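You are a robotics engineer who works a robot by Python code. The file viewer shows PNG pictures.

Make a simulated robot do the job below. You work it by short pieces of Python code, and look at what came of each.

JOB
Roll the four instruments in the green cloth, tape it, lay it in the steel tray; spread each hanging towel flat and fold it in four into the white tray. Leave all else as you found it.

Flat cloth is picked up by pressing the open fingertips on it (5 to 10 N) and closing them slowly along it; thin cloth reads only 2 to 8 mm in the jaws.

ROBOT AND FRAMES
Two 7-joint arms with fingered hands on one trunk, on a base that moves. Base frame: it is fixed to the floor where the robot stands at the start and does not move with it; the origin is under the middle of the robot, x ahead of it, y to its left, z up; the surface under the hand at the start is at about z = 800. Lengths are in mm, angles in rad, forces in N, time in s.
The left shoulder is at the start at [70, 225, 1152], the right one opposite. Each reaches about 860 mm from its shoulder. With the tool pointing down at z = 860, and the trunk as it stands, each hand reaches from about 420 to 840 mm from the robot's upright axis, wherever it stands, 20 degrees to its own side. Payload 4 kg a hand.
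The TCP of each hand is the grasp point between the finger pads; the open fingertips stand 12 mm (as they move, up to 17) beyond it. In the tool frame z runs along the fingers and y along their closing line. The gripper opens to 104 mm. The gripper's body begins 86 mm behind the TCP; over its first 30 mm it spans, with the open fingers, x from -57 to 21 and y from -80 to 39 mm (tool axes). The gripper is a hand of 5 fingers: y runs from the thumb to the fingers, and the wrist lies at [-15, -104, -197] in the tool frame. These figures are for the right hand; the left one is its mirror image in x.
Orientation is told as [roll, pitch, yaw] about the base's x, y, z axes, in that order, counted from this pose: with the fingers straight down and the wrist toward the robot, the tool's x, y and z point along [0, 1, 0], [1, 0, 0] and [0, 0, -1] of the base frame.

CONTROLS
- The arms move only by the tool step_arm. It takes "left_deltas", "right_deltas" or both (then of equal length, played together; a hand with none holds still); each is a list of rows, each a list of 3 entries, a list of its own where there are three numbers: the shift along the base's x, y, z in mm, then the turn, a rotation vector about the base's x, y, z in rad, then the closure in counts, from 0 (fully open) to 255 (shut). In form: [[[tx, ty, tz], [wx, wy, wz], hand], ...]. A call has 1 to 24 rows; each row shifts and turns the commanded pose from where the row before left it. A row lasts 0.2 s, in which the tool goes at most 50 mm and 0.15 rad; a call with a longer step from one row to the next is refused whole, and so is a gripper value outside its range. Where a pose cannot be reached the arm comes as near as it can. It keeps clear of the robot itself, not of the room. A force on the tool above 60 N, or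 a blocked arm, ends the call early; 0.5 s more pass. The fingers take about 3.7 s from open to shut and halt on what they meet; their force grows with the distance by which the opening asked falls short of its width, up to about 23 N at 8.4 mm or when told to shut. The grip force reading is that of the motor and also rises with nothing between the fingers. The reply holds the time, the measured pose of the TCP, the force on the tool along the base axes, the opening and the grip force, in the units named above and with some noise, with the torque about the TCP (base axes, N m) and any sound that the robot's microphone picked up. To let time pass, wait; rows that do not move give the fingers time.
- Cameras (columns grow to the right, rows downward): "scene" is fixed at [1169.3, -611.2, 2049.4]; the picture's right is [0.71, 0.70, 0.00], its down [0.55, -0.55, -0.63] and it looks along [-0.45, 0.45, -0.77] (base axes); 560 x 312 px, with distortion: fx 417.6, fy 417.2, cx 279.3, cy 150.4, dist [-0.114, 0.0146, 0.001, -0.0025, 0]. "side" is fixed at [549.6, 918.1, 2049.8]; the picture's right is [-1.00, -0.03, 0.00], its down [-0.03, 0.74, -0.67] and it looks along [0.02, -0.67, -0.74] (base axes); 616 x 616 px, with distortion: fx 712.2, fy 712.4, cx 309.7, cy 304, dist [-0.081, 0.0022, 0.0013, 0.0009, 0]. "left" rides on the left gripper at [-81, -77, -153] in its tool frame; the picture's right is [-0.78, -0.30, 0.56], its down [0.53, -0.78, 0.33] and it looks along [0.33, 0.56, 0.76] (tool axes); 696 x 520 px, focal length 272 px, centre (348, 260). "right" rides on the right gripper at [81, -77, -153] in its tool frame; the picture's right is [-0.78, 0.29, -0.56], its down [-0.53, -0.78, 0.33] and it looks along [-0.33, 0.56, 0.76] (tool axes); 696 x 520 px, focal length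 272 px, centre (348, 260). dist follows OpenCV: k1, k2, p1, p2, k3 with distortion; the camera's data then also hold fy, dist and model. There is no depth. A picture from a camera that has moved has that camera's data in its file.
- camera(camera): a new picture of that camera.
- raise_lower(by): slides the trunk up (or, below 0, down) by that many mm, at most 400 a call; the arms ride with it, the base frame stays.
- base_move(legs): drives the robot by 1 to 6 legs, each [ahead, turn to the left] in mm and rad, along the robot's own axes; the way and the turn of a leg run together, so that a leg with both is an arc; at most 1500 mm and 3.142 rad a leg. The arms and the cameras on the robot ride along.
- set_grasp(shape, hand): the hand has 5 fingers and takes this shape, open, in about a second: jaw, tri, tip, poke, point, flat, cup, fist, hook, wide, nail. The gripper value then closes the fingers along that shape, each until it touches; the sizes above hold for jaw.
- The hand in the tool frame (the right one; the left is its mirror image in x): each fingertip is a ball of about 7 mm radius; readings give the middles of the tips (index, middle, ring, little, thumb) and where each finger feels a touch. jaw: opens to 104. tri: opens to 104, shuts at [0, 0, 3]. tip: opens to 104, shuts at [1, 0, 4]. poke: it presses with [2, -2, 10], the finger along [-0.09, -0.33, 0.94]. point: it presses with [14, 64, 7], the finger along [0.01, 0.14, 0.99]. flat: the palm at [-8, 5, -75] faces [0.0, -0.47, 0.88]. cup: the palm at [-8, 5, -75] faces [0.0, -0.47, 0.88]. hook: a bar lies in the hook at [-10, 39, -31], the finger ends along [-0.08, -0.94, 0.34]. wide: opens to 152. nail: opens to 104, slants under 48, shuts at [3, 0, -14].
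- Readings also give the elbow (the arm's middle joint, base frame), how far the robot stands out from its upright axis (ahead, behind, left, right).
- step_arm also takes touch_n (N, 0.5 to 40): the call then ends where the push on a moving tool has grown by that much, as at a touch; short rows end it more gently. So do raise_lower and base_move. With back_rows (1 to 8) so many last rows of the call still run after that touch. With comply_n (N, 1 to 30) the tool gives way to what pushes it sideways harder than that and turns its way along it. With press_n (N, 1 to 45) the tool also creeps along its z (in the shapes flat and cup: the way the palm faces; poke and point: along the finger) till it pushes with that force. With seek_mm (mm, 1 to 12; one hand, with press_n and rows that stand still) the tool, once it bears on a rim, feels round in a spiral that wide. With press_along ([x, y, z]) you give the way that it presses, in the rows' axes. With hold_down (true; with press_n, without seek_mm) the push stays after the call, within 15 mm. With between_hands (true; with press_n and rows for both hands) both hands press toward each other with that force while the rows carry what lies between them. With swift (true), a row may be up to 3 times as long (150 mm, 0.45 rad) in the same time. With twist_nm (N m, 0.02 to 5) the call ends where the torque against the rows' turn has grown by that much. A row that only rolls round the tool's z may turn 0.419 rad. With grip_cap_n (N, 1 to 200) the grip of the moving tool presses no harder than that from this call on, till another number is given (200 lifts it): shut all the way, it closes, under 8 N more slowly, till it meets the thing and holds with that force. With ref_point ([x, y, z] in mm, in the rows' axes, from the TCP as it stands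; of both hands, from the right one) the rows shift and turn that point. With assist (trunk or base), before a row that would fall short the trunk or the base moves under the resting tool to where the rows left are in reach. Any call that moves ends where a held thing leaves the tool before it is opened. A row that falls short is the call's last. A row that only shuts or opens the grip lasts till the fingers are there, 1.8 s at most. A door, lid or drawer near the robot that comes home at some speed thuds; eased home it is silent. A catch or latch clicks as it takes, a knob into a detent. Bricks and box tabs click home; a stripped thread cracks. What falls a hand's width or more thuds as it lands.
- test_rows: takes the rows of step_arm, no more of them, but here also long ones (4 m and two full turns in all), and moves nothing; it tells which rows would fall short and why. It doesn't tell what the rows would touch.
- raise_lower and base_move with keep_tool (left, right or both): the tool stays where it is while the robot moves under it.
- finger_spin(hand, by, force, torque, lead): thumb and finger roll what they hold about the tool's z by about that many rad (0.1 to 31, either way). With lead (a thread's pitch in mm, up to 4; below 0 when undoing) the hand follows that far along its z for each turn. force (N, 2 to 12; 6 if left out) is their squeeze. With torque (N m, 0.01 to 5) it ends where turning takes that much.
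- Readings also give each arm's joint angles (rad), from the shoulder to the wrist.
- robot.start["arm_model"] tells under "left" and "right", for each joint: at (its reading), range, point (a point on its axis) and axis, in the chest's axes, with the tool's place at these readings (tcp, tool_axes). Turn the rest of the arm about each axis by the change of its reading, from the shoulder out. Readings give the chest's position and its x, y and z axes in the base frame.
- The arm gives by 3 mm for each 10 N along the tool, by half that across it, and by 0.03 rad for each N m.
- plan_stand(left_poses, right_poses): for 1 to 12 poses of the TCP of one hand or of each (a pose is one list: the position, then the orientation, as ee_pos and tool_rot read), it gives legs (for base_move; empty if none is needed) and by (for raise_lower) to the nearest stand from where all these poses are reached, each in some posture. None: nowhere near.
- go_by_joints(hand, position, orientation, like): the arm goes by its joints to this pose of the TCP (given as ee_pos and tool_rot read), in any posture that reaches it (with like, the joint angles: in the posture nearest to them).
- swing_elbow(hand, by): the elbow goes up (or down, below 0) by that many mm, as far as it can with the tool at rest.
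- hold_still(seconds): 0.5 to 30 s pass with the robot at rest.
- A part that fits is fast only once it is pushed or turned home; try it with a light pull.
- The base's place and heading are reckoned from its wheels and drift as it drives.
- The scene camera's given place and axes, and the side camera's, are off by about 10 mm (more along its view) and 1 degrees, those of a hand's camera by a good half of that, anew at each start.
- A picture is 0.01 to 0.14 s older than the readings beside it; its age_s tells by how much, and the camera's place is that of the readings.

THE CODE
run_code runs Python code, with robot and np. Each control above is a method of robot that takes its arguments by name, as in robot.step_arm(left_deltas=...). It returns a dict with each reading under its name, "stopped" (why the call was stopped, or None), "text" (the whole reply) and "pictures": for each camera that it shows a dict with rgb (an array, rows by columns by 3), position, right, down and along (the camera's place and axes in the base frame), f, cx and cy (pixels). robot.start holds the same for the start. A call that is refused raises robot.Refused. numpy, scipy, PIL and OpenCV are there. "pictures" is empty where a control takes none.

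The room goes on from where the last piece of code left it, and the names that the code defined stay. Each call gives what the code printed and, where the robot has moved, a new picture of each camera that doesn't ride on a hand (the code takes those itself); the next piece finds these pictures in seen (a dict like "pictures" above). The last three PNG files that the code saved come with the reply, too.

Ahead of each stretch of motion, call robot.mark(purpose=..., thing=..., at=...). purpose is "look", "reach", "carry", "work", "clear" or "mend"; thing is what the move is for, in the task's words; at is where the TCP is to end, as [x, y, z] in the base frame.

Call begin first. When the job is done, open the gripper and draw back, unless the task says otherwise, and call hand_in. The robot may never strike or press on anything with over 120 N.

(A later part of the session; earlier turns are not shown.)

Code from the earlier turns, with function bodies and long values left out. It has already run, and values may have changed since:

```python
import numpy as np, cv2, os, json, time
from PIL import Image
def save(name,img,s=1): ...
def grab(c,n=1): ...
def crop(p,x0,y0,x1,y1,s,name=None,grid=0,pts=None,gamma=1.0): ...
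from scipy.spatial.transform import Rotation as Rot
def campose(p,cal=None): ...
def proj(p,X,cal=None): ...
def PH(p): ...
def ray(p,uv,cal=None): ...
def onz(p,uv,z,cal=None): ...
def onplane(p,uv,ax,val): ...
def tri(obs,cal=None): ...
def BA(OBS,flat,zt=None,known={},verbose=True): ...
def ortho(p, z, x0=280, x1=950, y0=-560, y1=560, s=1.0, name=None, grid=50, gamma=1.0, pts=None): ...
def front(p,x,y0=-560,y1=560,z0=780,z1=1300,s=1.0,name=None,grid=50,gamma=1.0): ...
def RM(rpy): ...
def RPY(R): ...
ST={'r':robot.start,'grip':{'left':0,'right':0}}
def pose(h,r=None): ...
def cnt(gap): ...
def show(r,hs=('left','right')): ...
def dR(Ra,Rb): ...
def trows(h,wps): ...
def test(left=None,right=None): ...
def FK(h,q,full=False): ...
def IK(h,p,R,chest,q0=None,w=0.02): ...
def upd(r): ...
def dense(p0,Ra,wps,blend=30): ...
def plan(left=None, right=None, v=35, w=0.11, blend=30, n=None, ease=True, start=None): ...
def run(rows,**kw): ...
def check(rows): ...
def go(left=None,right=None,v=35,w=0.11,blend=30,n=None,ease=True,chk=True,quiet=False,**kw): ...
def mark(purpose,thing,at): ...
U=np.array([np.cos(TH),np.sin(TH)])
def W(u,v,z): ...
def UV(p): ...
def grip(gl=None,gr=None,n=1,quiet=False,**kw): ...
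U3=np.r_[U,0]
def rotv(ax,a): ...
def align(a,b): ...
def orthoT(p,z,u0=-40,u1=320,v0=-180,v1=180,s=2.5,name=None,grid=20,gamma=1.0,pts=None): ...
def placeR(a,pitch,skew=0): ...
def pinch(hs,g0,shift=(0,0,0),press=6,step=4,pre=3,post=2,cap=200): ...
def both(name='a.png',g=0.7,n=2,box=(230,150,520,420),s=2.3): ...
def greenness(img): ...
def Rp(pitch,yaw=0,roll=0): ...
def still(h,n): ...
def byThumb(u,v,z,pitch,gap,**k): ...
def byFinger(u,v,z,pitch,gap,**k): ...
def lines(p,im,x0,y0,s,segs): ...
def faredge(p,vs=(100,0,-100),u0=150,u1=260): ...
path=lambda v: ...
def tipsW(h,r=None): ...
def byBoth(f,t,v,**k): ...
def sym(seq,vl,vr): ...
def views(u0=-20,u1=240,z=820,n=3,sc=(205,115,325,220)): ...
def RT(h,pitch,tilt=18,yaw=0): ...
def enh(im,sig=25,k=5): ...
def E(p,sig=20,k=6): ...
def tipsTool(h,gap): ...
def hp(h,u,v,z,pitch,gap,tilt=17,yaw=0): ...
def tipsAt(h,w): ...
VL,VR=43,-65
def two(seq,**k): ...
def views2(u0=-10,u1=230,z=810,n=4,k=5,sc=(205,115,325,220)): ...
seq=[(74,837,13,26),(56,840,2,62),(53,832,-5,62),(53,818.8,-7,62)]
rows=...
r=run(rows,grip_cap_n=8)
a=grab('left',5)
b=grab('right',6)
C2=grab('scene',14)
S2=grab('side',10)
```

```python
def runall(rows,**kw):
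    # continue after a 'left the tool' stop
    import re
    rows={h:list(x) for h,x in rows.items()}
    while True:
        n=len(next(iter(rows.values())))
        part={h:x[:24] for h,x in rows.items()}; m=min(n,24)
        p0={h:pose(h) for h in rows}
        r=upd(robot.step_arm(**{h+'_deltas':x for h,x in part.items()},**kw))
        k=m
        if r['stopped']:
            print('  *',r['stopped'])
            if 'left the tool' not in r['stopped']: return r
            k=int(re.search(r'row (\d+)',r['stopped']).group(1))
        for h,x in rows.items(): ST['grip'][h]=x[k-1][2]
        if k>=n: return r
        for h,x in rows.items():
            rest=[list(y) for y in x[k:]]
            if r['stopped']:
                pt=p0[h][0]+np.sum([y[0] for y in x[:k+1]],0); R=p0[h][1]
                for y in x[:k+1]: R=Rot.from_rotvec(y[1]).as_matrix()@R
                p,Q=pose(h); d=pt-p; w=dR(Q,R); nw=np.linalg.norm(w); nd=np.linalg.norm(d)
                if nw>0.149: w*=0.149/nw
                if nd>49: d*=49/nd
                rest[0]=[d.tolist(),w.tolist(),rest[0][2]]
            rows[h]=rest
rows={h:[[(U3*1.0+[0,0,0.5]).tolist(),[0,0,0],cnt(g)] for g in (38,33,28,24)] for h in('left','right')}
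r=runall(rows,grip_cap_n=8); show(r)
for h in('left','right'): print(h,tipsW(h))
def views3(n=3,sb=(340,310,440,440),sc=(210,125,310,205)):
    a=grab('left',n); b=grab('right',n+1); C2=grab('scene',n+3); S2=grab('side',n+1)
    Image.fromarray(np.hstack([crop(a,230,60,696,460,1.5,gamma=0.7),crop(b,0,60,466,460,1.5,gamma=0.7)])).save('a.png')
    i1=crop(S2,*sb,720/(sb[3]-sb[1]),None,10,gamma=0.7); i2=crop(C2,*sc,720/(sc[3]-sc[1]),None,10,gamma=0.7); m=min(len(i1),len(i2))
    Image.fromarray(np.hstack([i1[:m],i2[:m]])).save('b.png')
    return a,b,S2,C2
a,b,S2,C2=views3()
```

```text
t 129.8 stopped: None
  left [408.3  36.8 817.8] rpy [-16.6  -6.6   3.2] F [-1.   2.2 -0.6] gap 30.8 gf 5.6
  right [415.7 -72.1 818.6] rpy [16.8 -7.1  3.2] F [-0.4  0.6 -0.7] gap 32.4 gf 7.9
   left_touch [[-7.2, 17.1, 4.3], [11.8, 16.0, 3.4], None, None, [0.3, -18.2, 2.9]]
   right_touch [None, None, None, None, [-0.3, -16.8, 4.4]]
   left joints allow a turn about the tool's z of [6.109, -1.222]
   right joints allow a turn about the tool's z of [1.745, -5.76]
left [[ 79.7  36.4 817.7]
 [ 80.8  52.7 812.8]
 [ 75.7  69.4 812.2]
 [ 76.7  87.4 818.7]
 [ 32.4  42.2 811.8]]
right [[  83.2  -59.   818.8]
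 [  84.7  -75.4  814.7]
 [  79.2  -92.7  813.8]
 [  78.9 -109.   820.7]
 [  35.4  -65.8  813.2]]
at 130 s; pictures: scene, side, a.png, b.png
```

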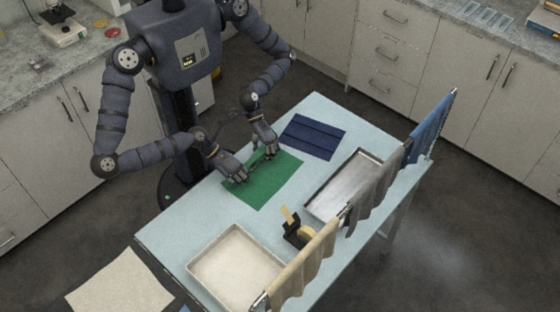

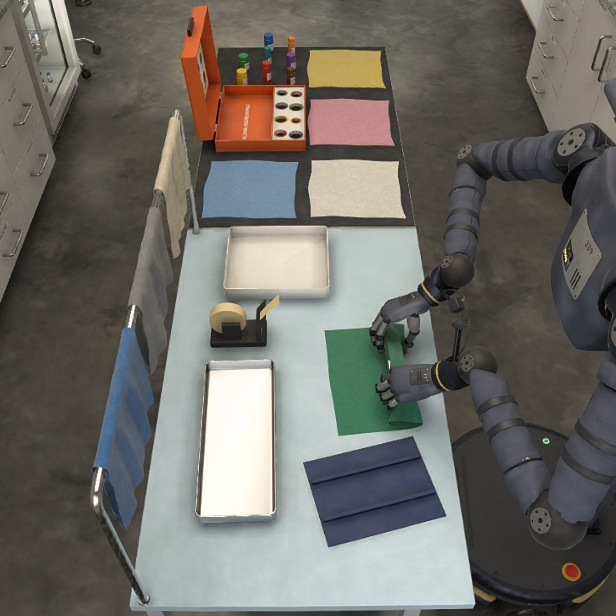

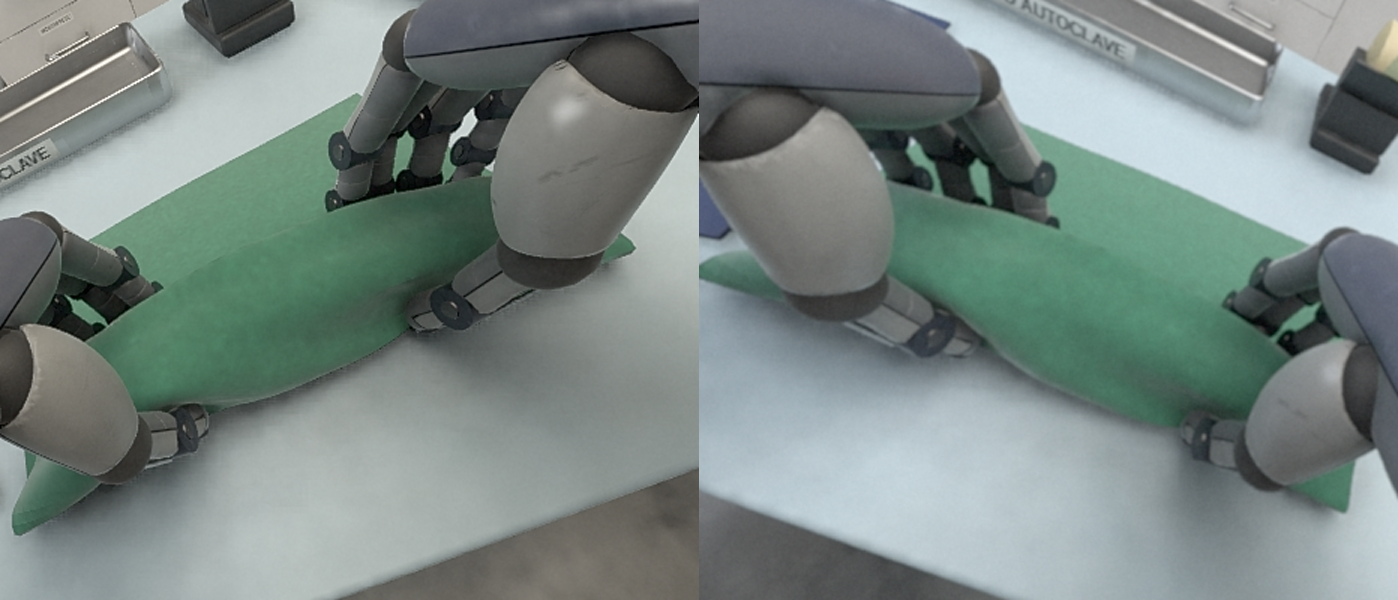

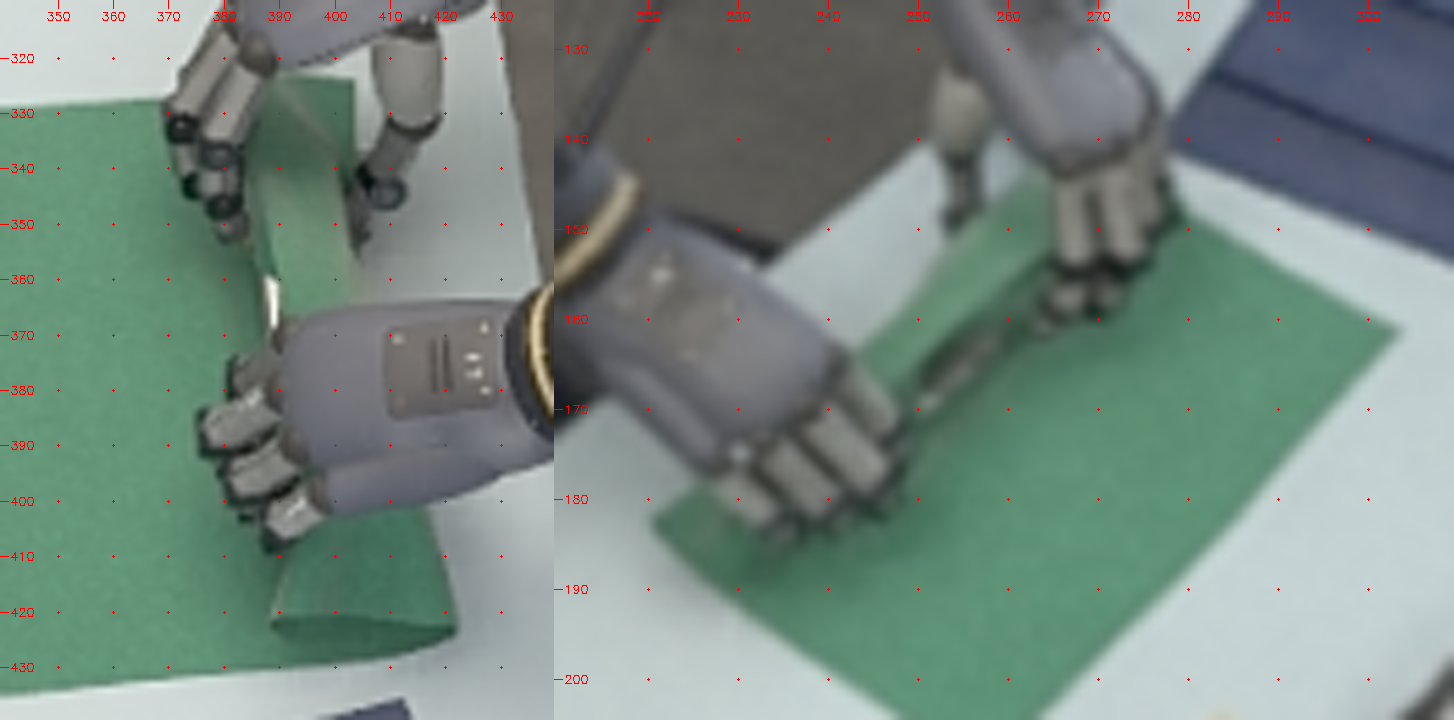

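```python
def about(h,fu,fz,pitch,gap,v=None,gcmd=None,tilt=17,yaw=0):
    # middle fingertip centre at (fu,fz) for an actual opening gap
    R=RT(h,pitch,tilt,yaw); off=R@tipsTool(h,gap)[1]
    v=(VL if h=='left' else VR) if v is None else v
    p=W(fu,v,fz)-np.r_[(off[:2]@U)*U,off[2]]
    return (p,R,gcmd)
seq=[(2,815.5,8),(6,816,25),(9,817.5,40),(12,820,54)]
wl=[about('left',81+d,z,p,32) for d,z,p in seq]; wr=[about('right',84+d,z,p,33) for d,z,p in seq]
mark('work','green cloth roll',wl[-1][0])
rows,_=plan(left=wl,right=wr,v=8,w=0.1,blend=0); print(len(rows['left']),check(rows)[:60])
r=runall(rows); show(r)
for h in('left','right'): print(h,tipsW(h))
a,b,S2,C2=views3()
Image.fromarray(np.hstack([orthoT(a,820,-10,230,-160,160,s=2.2,gamma=0.7),orthoT(b,820,-10,230,-160,160,s=2.2,gamma=0.7)])).save('c.png')
```

```text
12 every row is in reach
left fingertips at the last pose, as n
t 132.7 stopped: None
  left [436.3  38.2 843. ] rpy [-17.2  54.1   3.1] F [-0.2  2.7  3.6] gap 28.4 gf 5.0
  right [444.2 -69.3 843.4] rpy [16.9 54.1  3.1] F [-2.7 -1.1  0.4] gap 32.0 gf 7.9
   left_touch [[-5.0, 17.7, 4.2], [10.9, 16.1, 3.7], None, None, [0.7, -19.0, 2.6]]
   right_touch [None, None, None, None, [-0.9, -17.4, 3.5]]
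   left joints allow a turn about the tool's z of [2.094, -1.396]
   right joints allow a turn about the tool's z of [1.396, -1.92]
left [[ 96.1  36.3 825.5]
 [ 92.6  52.7 822.2]
 [ 87.8  69.3 823.5]
 [ 94.3  87.5 828.4]
 [ 68.   42.1 861.9]]
right [[ 100.8  -57.7  822.6]
 [  96.5  -74.2  819. ]
 [  90.7  -91.2  824.9]
 [  98.6 -108.6  826.9]
 [  70.2  -65.1  860.9]]
at 133 s; pictures: scene, side, a.png, b.png, c.png
```

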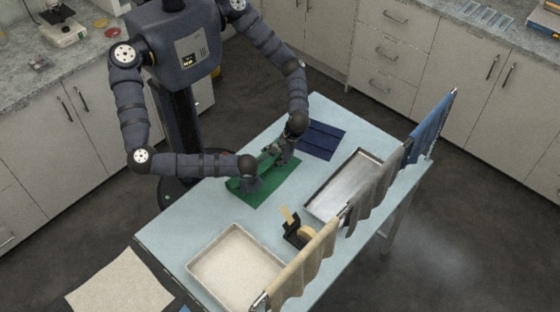

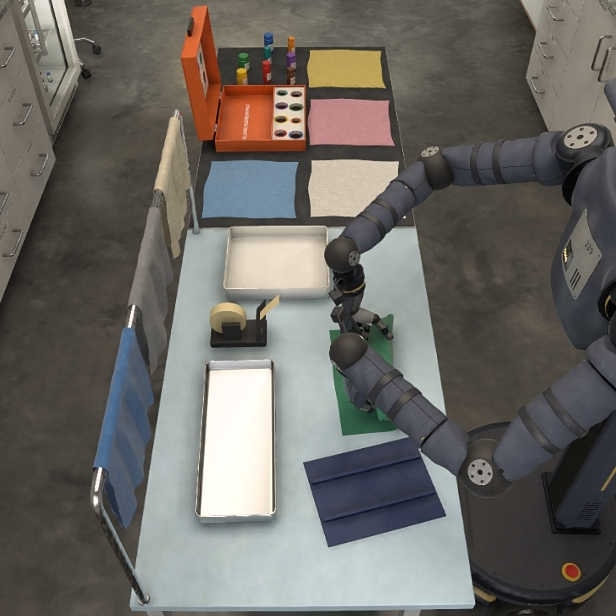

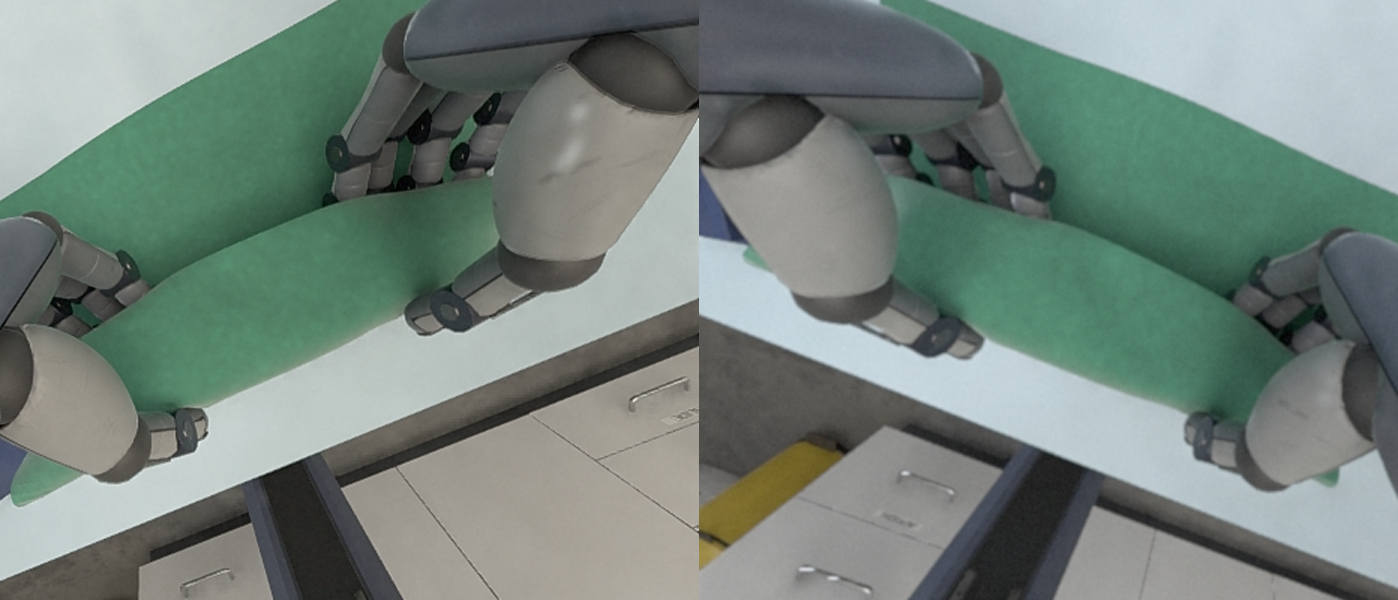

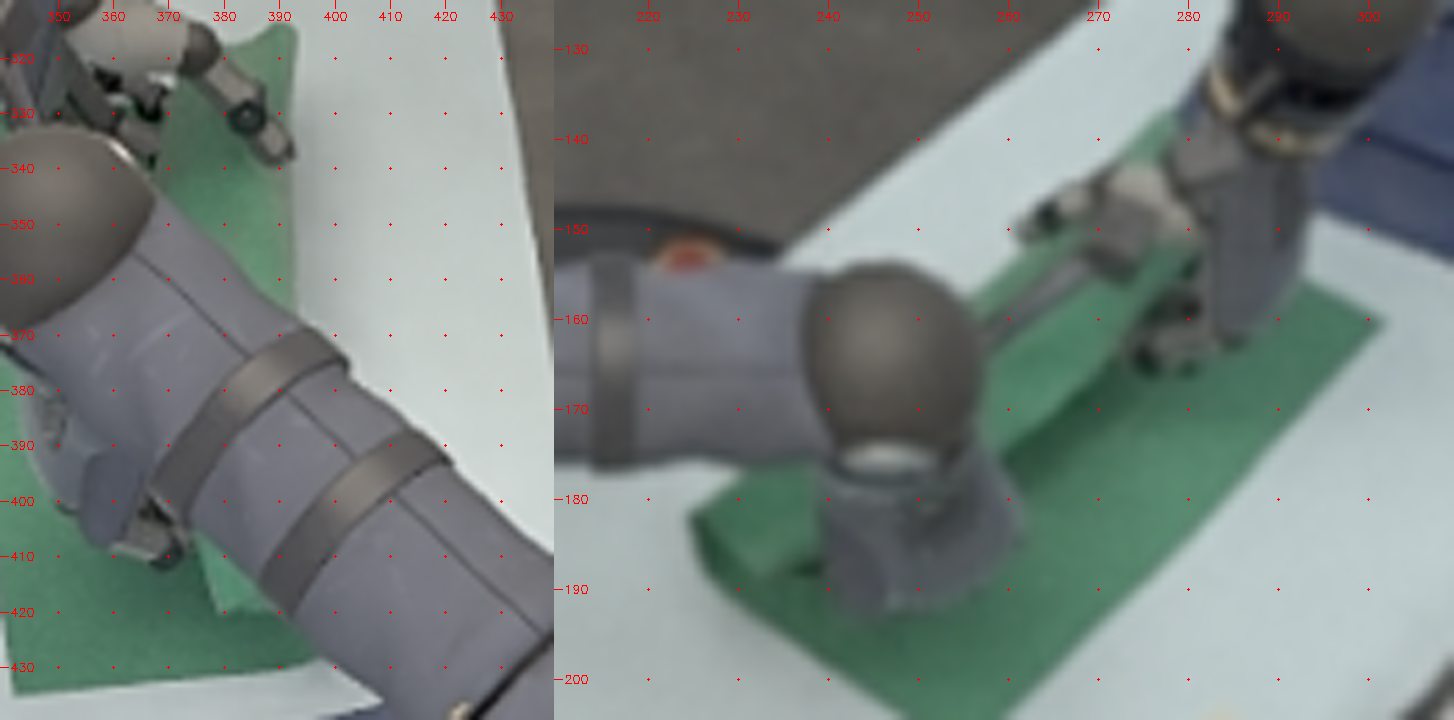

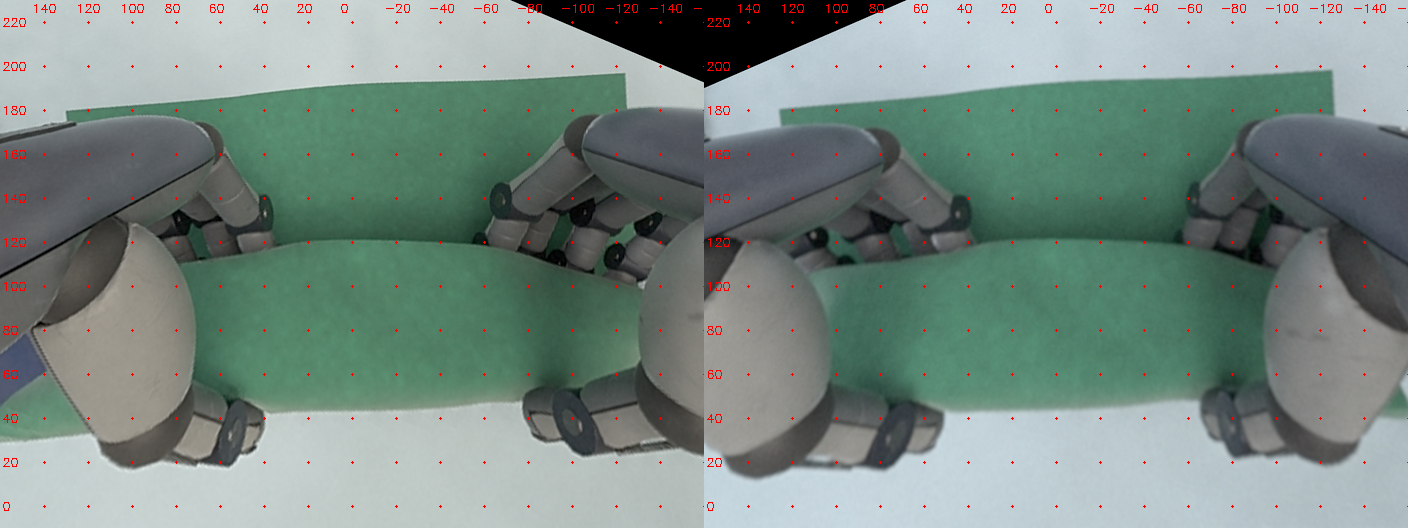

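```python
r=grip(gr=18,n=1,grip_cap_n=17)
print(tipsW('right'))
def ctr(h,u,z,pitch,gap,v=None,tilt=17,yaw=0,gcmd='same'):
    # point midway between thumb and index/middle tips at (u,z)
    R=RT(h,pitch,tilt,yaw); s=1 if h=='left' else -1; off=R@np.array([1*s,0,3.5])
    v=(VL if h=='left' else VR) if v is None else v
    return (W(u,v,z)-np.r_[(off[:2]@U)*U,off[2]],R,gap if gcmd=='same' else gcmd)
wl=[ctr('left',84,845,52,38),ctr('left',100,849,42,50),ctr('left',100,850,20,66),ctr('left',94,849,-5,66),ctr('left',92,843,-26,56)]
for w in wl: print(tipsAt('left',w)[[1,4]].ravel())
mark('reach','green cloth roll',wl[-1][0])
rows,_=plan(left=wl,v=7,w=0.11,blend=6,ease=False); print(len(rows['left']),check(rows)[:60])
r=runall(rows); show(r)
for h in('left','right'): print(h,tipsW(h))
a,b,S2,C2=views3()
```

```text
t 134.2 stopped: None
  right [444.  -69.  843.5] rpy [16.9 54.   3.1] F [-1.9 -1.6  0.6] gap 30.0 gf 17.3
   left_mean force [-0.43, 3.37, 2.91]
   left_touch [[-7.0, 15.4, 3.9], [10.5, 15.3, 4.9], None, None, [0.0, -18.9, 3.9]]
   right_mean force [-2.07, -1.54, 0.67]
   right_touch [[5.8, 19.6, 3.5], [-12.0, 19.0, 3.9], None, None, [-1.0, -16.4, 2.8]]
   right joints allow a turn about the tool's z of [1.396, -1.92]
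[[  99.3  -57.5  821.1]
 [  96.   -73.8  817.5]
 [  90.6  -90.9  825. ]
 [  98.4 -108.3  827. ]
 [  71.9  -64.2  859.3]]
[ 97.6  52.  822.6  68.   42.1 866.8]
[121.7  52.  825.3  76.   42.1 871.7]
[136.5  52.  833.4  61.7  42.1 864.7]
[134.1  52.  849.4  53.1  42.1 846.2]
[124.8  52.  855.6  59.3  42.1 827.9]
14 every row is in reach
left fingertips at the last pose, as n
  * stopped in row 5 (right hand): the held thing left the tool; the commanded pose is now the measured one
t 138.7 stopped: None
  left [440.8  38.1 848.4] rpy [-17.1 -24.2   3.1] F [-2.5  1.3  3.1] gap 57.2 gf 0.0
  right [443.7 -68.6 843.3] rpy [16.8 53.9  2.9] F [-1.   2.   0.8] gap 29.2 gf 16.7
   left_touch [None, None, None, None, [0.5, -36.1, 9.2]]
   right_touch [[7.2, 19.5, 4.3], None, None, None, [1.8, -15.9, 2.9]]
   left joints allow a turn about the tool's z of [5.934, -1.571]
left [[121.9  35.5 859.9]
 [124.5  52.  856.3]
 [125.4  68.5 854.7]
 [124.   87.1 863.3]
 [ 56.7  42.9 830.6]]
right [[ 100.3  -56.6  821.7]
 [  95.2  -72.8  818.9]
 [  90.2  -90.9  825.5]
 [  96.4 -108.3  829.1]
 [  72.9  -61.4  859. ]]
at 139 s; pictures: scene, side, a.png, b.png
```

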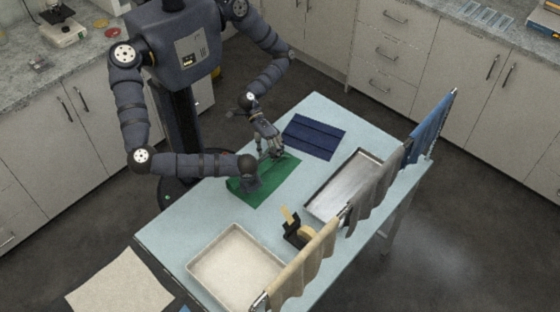

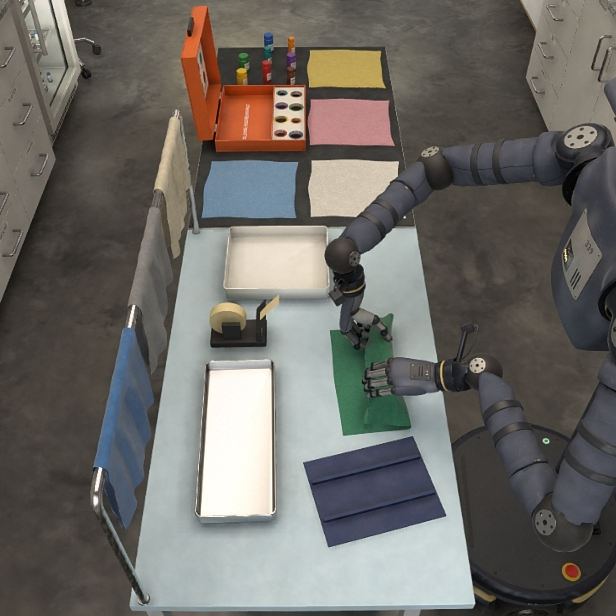

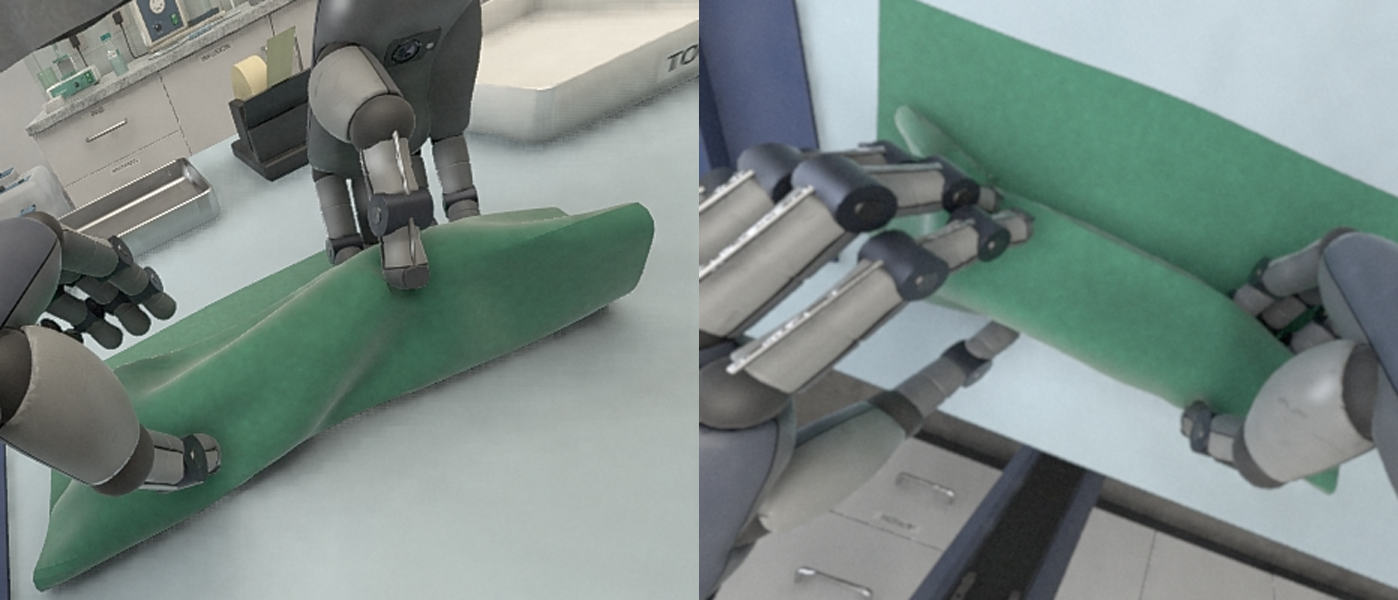

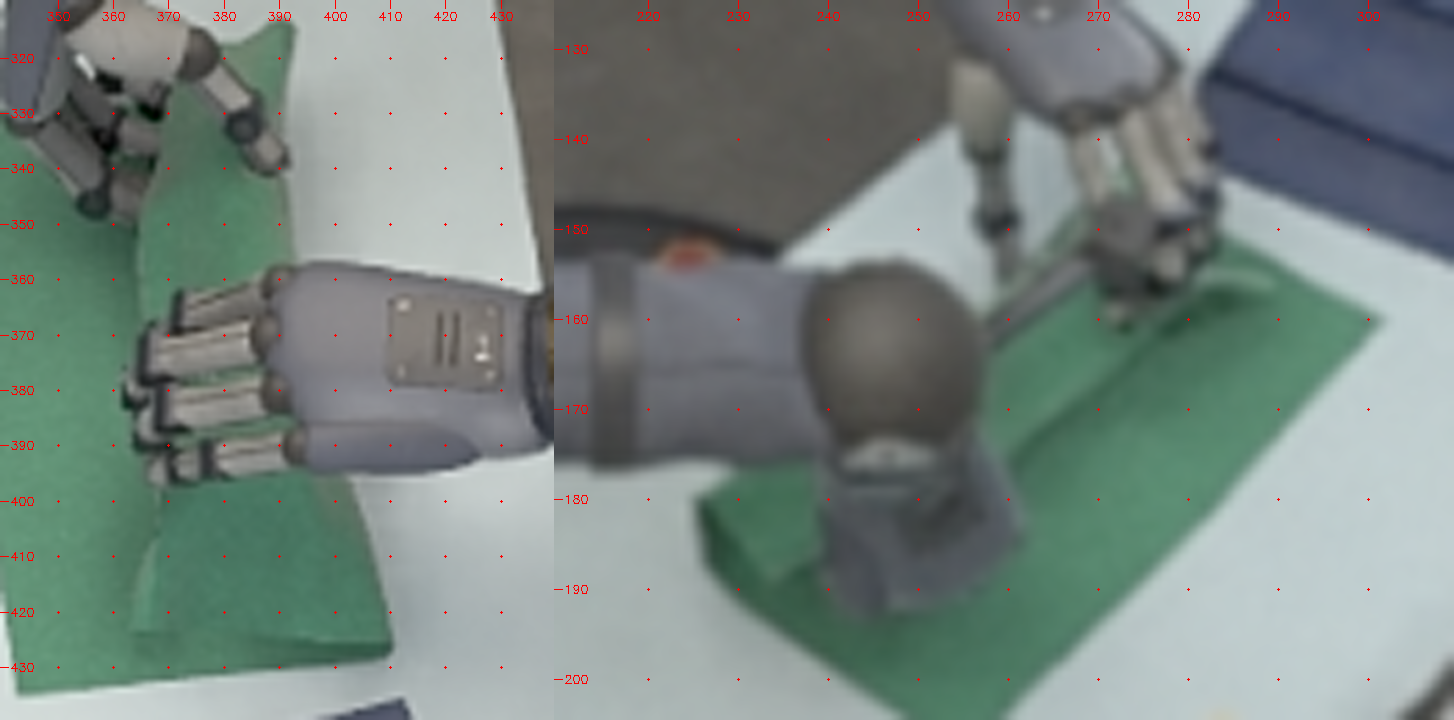

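```python
Image.fromarray(np.hstack([orthoT(a,805,-10,230,-160,160,s=2.2,gamma=0.7),orthoT(b,805,-10,230,-160,160,s=2.2,gamma=0.7)])).save('a.png')
Image.fromarray(np.hstack([orthoT(E(S2,10,4),812,-10,230,-160,160,s=2.2),orthoT(E(b,20,4),812,-10,230,-160,160,s=2.2)])).save('b.png')
for p in (a,b): print(UV(campose(p)[0]))
```

```text
[-53.3   7.3 969.1]
[ 186.7  -31.7 1007.4]
at 139 s; pictures: a.png, b.png
```

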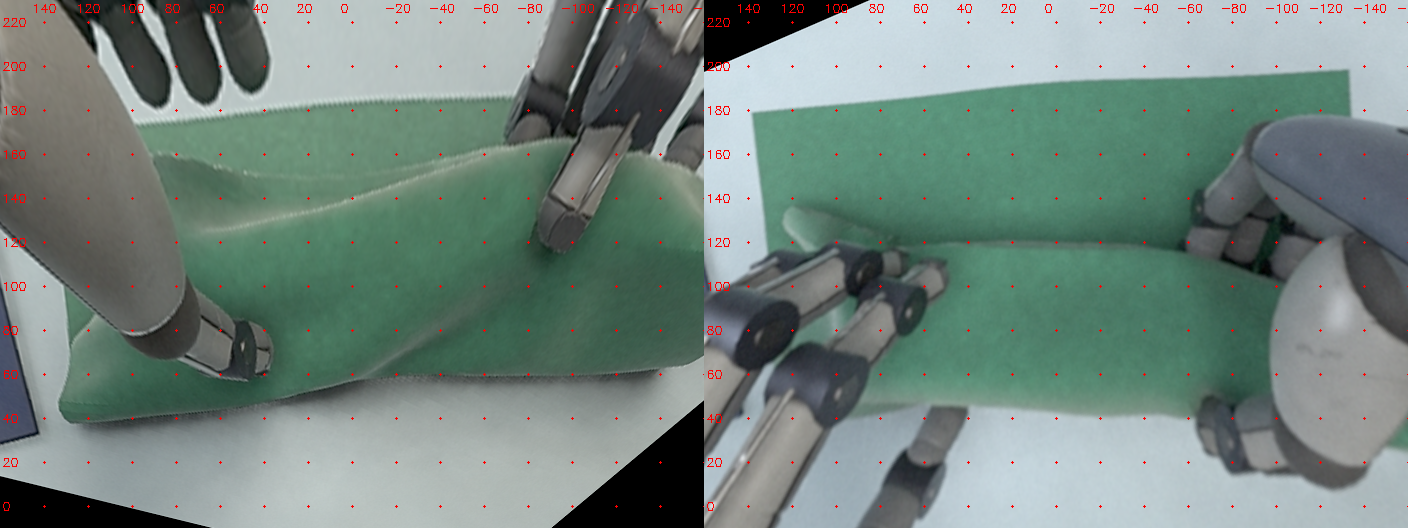

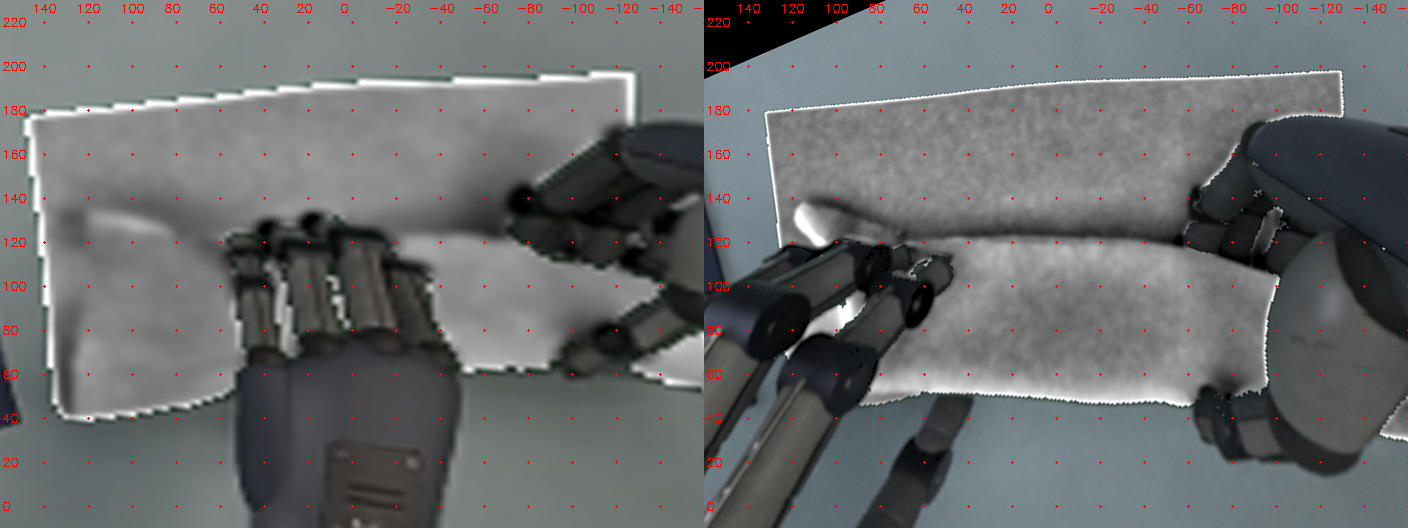

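```python
def thumbAt(h,u,z,pitch,gap,v=None,tilt=17,yaw=0,gcmd='same'):
    R=RT(h,pitch,tilt,yaw); off=R@tipsTool(h,gap)[4]
    v=(VL if h=='left' else VR) if v is None else v
    return (W(u,v,z)-np.r_[(off[:2]@U)*U,off[2]],R,gap if gcmd=='same' else gcmd)
wl=[thumbAt('left',40,830,-24,66),thumbAt('left',37,812,-24,66)]
for w in wl: print(tipsAt('left',w)[[0,1,4]].ravel())
rows,_=plan(left=wl,v=8,w=0.11,blend=6,ease=False)
r=runall(rows)
wl=[thumbAt('left',37+(66-g)*0.68,811,-24,g) for g in (61,56,51,46,41,36,31)]
for w in wl: print(tipsAt('left',w)[[0,1,4]].ravel())
def steps(**W_):
    rows={}
    for h,wps in W_.items():
        p,R=pose(h); rr=[]; g=ST['grip'][h]
        for w in wps:
            if len(w)>2 and w[2] is not None: g=cnt(w[2])
            rr.append([(w[0]-p).tolist(),dR(R,w[1]).tolist(),g]); p,R=w[0],w[1]
        rows[h]=rr
    return rows
r=runall(steps(left=wl),grip_cap_n=15); show(r)
for h in('left','right'): print(h,tipsW(h))
a,b,S2,C2=views3()
```

```text
[113.7  36.1 863.7 115.6  52.  859.4  40.   42.1 830. ]
[110.7  36.1 845.7 112.6  52.  841.4  37.   42.1 812. ]
[109.5  36.1 842.6 111.4  52.  838.4  40.4  42.1 811. ]
[108.3  36.1 840.6 110.2  52.  836.3  43.8  42.1 811. ]
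[107.2  36.1 838.6 109.1  52.  834.3  47.2  42.1 811. ]
[106.   36.1 836.5 107.9  52.  832.3  50.6  42.1 811. ]
[104.8  36.1 834.5 106.7  52.  830.2  54.   42.1 811. ]
[103.7  36.1 832.5 105.6  52.  828.2  57.4  42.1 811. ]
[102.5  36.1 830.4 104.4  52.  826.2  60.8  42.1 811. ]
  * stopped in row 7 (right hand): the held thing left the tool; the commanded pose is now the measured one
t 142.1 stopped: stopped in row 7 (right hand): the held thing left the tool; the commanded pose is now the measured one
  left [432.   37.9 822.8] rpy [-16.8 -23.9   3. ] F [-1.8  1.4  0.4] gap 28.0 gf 2.5
  right [444.1 -68.9 843. ] rpy [16.9 54.   2.9] F [-1.3  2.1 -0.7] gap 29.2 gf 17.5
   right_touch [[5.4, 20.1, 3.8], [-11.3, 18.2, 5.0], None, None, [1.1, -14.4, 3.7]]
   left joints allow a turn about the tool's z of [5.76, -1.571]
   stopped in row 7 (right hand) the held thing left the tool; the commanded pose is now the measured one
left [[101.6  36.2 829.5]
 [102.8  53.3 825.1]
 [100.8  68.5 822. ]
 [ 99.9  87.6 830.3]
 [ 67.6  41.3 815.9]]
right [[ 100.4  -58.   822.5]
 [  95.5  -73.1  818.5]
 [  90.5  -91.2  825.2]
 [  96.7 -108.6  828.8]
 [  75.   -62.1  858.5]]
at 150 s; pictures: scene, side, a.png, b.png
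```

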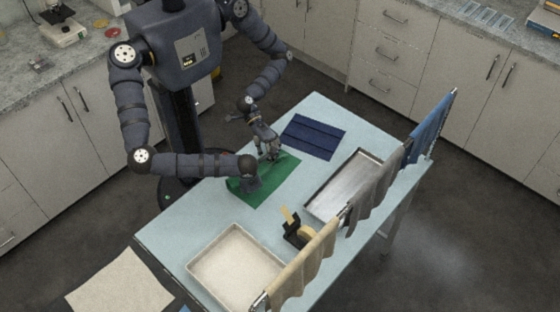

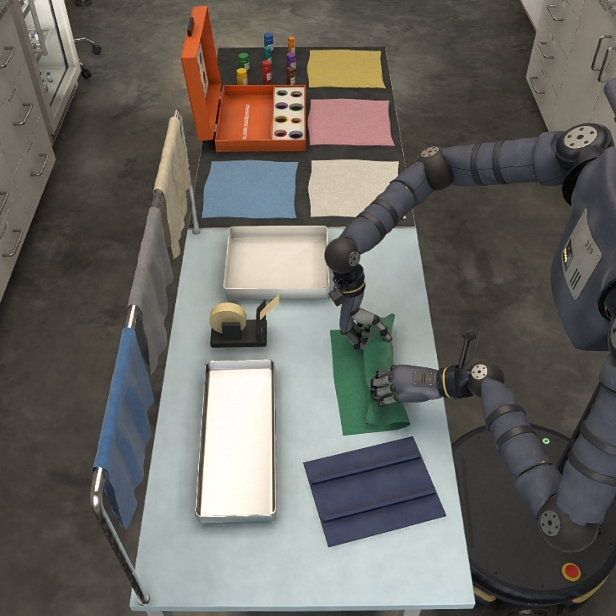

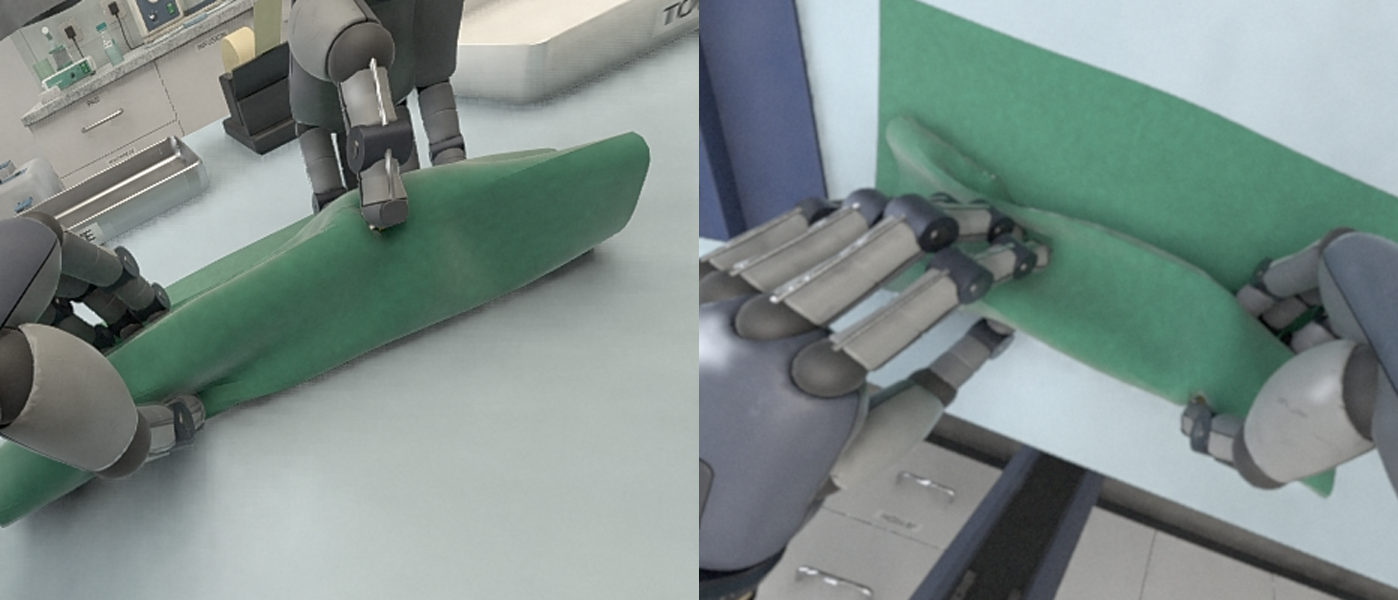

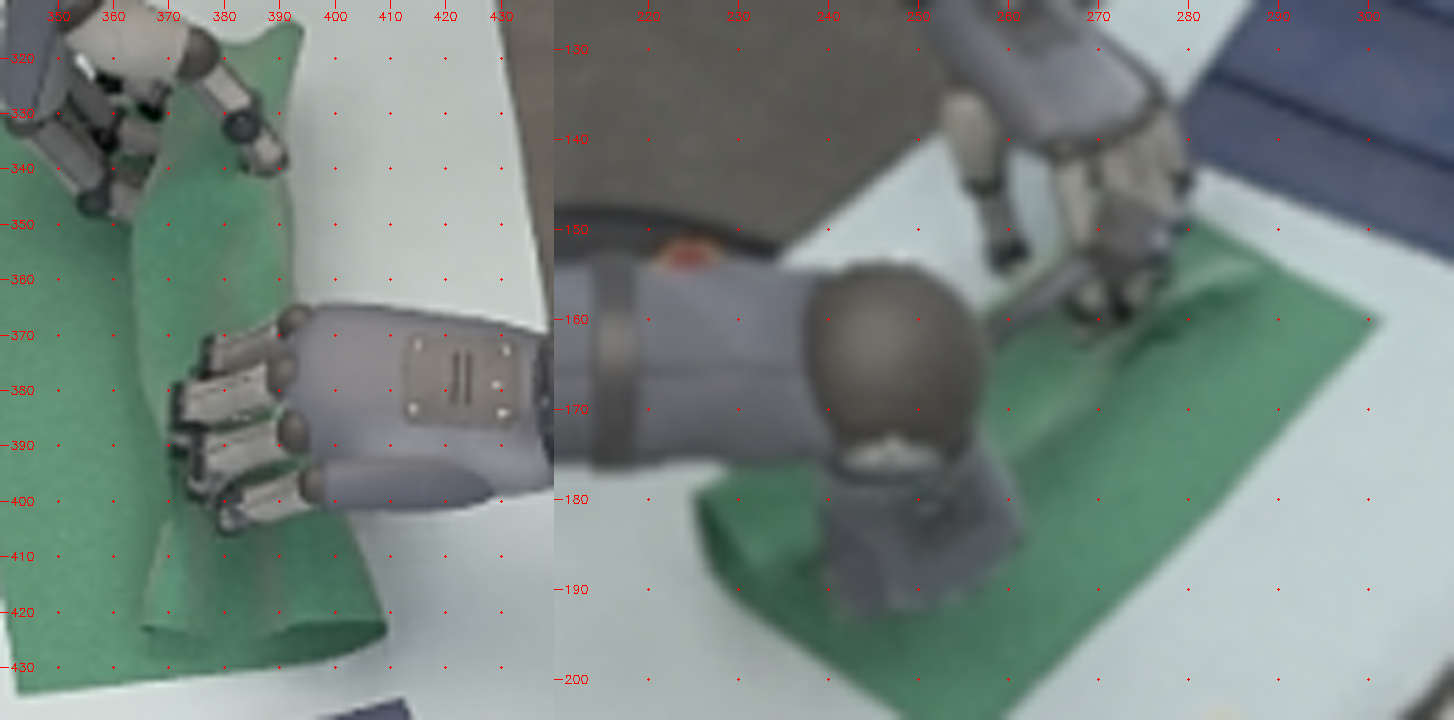

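```python
r=grip(gl=19,n=2,grip_cap_n=11); print(tipsW('left'))
wr=[ctr('right',88,840,52,38),ctr('right',101,842,42,50),ctr('right',102,847,20,66),ctr('right',90,848,-5,70),thumbAt('right',40,832,-24,70)]
for w in wr: print(tipsAt('right',w)[[1,4]].ravel())
mark('reach','green cloth roll',wr[-1][0])
rows,_=plan(right=wr,v=7,w=0.11,blend=6,ease=False); print(len(rows['right']),check(rows)[:60])
r=runall(rows,grip_cap_n=10); show(r)
for h in('left','right'): print(h,tipsW(h))
a,b,S2,C2=views3()
Image.fromarray(np.hstack([orthoT(a,805,-10,230,-160,160,s=2.2,gamma=0.7),orthoT(S2,812,-10,230,-160,160,s=2.2,gamma=0.7)])).save('c.png')
```

```text
t 153.9 stopped: stopped in row 2 (right hand): the held thing left the tool; the commanded pose is now the measured one
  left [431.9  38.  822.8] rpy [-16.7 -23.9   3. ] F [-2.1  1.7  0.4] gap 23.2 gf 11.0
   left_mean force [-1.82, 1.68, 0.37]
   left_touch [[-5.3, 13.4, 5.3], None, None, None, [0.6, -8.9, 1.8]]
   right_mean force [-1.34, 1.74, -0.02]
   right_touch [[6.5, 20.2, 4.3], [-11.2, 17.2, 4.5], None, None, [2.1, -14.9, 3.3]]
   left joints allow a turn about the tool's z of [5.76, -1.571]
   stopped in row 2 (right hand) the held thing left the tool; the commanded pose is now the measured one
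[[ 99.9  36.  829.1]
 [101.6  52.4 824. ]
 [ 98.2  68.  821.3]
 [ 97.4  87.3 829.3]
 [ 66.9  42.5 813.8]]
[101.6 -74.  817.6  72.  -64.1 861.8]
[122.7 -74.  818.3  77.  -64.1 864.7]
[138.5 -74.  830.4  63.7 -64.1 861.7]
[132.1 -74.  848.6  47.1 -64.1 845. ]
[119.2 -74.  863.   40.  -64.1 832. ]
13 every row is in reach
right fingertips at the last pose, as 
t 157.8 stopped: None
  left [431.9  38.1 822.5] rpy [-16.7 -23.8   3. ] F [-2.1  2.8  0.4] gap 17.6 gf 0.1
  right [434.9 -70.  851.9] rpy [ 16.9 -24.    3.3] F [ 1.5 -1.4  0.5] gap 69.2 gf 0.0
   right joints allow a turn about the tool's z of [1.745, -5.585]
left [[ 97.2  36.4 828.2]
 [ 99.6  52.2 822.5]
 [ 94.8  69.  818. ]
 [ 92.6  87.2 826.7]
 [ 64.8  42.7 812.5]]
right [[ 117.2  -57.9  866.8]
 [ 119.9  -74.3  862.7]
 [ 120.7  -91.4  862.6]
 [ 118.4 -110.4  869.6]
 [  40.2  -63.6  832.1]]
at 166 s; pictures: scene, side, a.png, b.png, c.png
```

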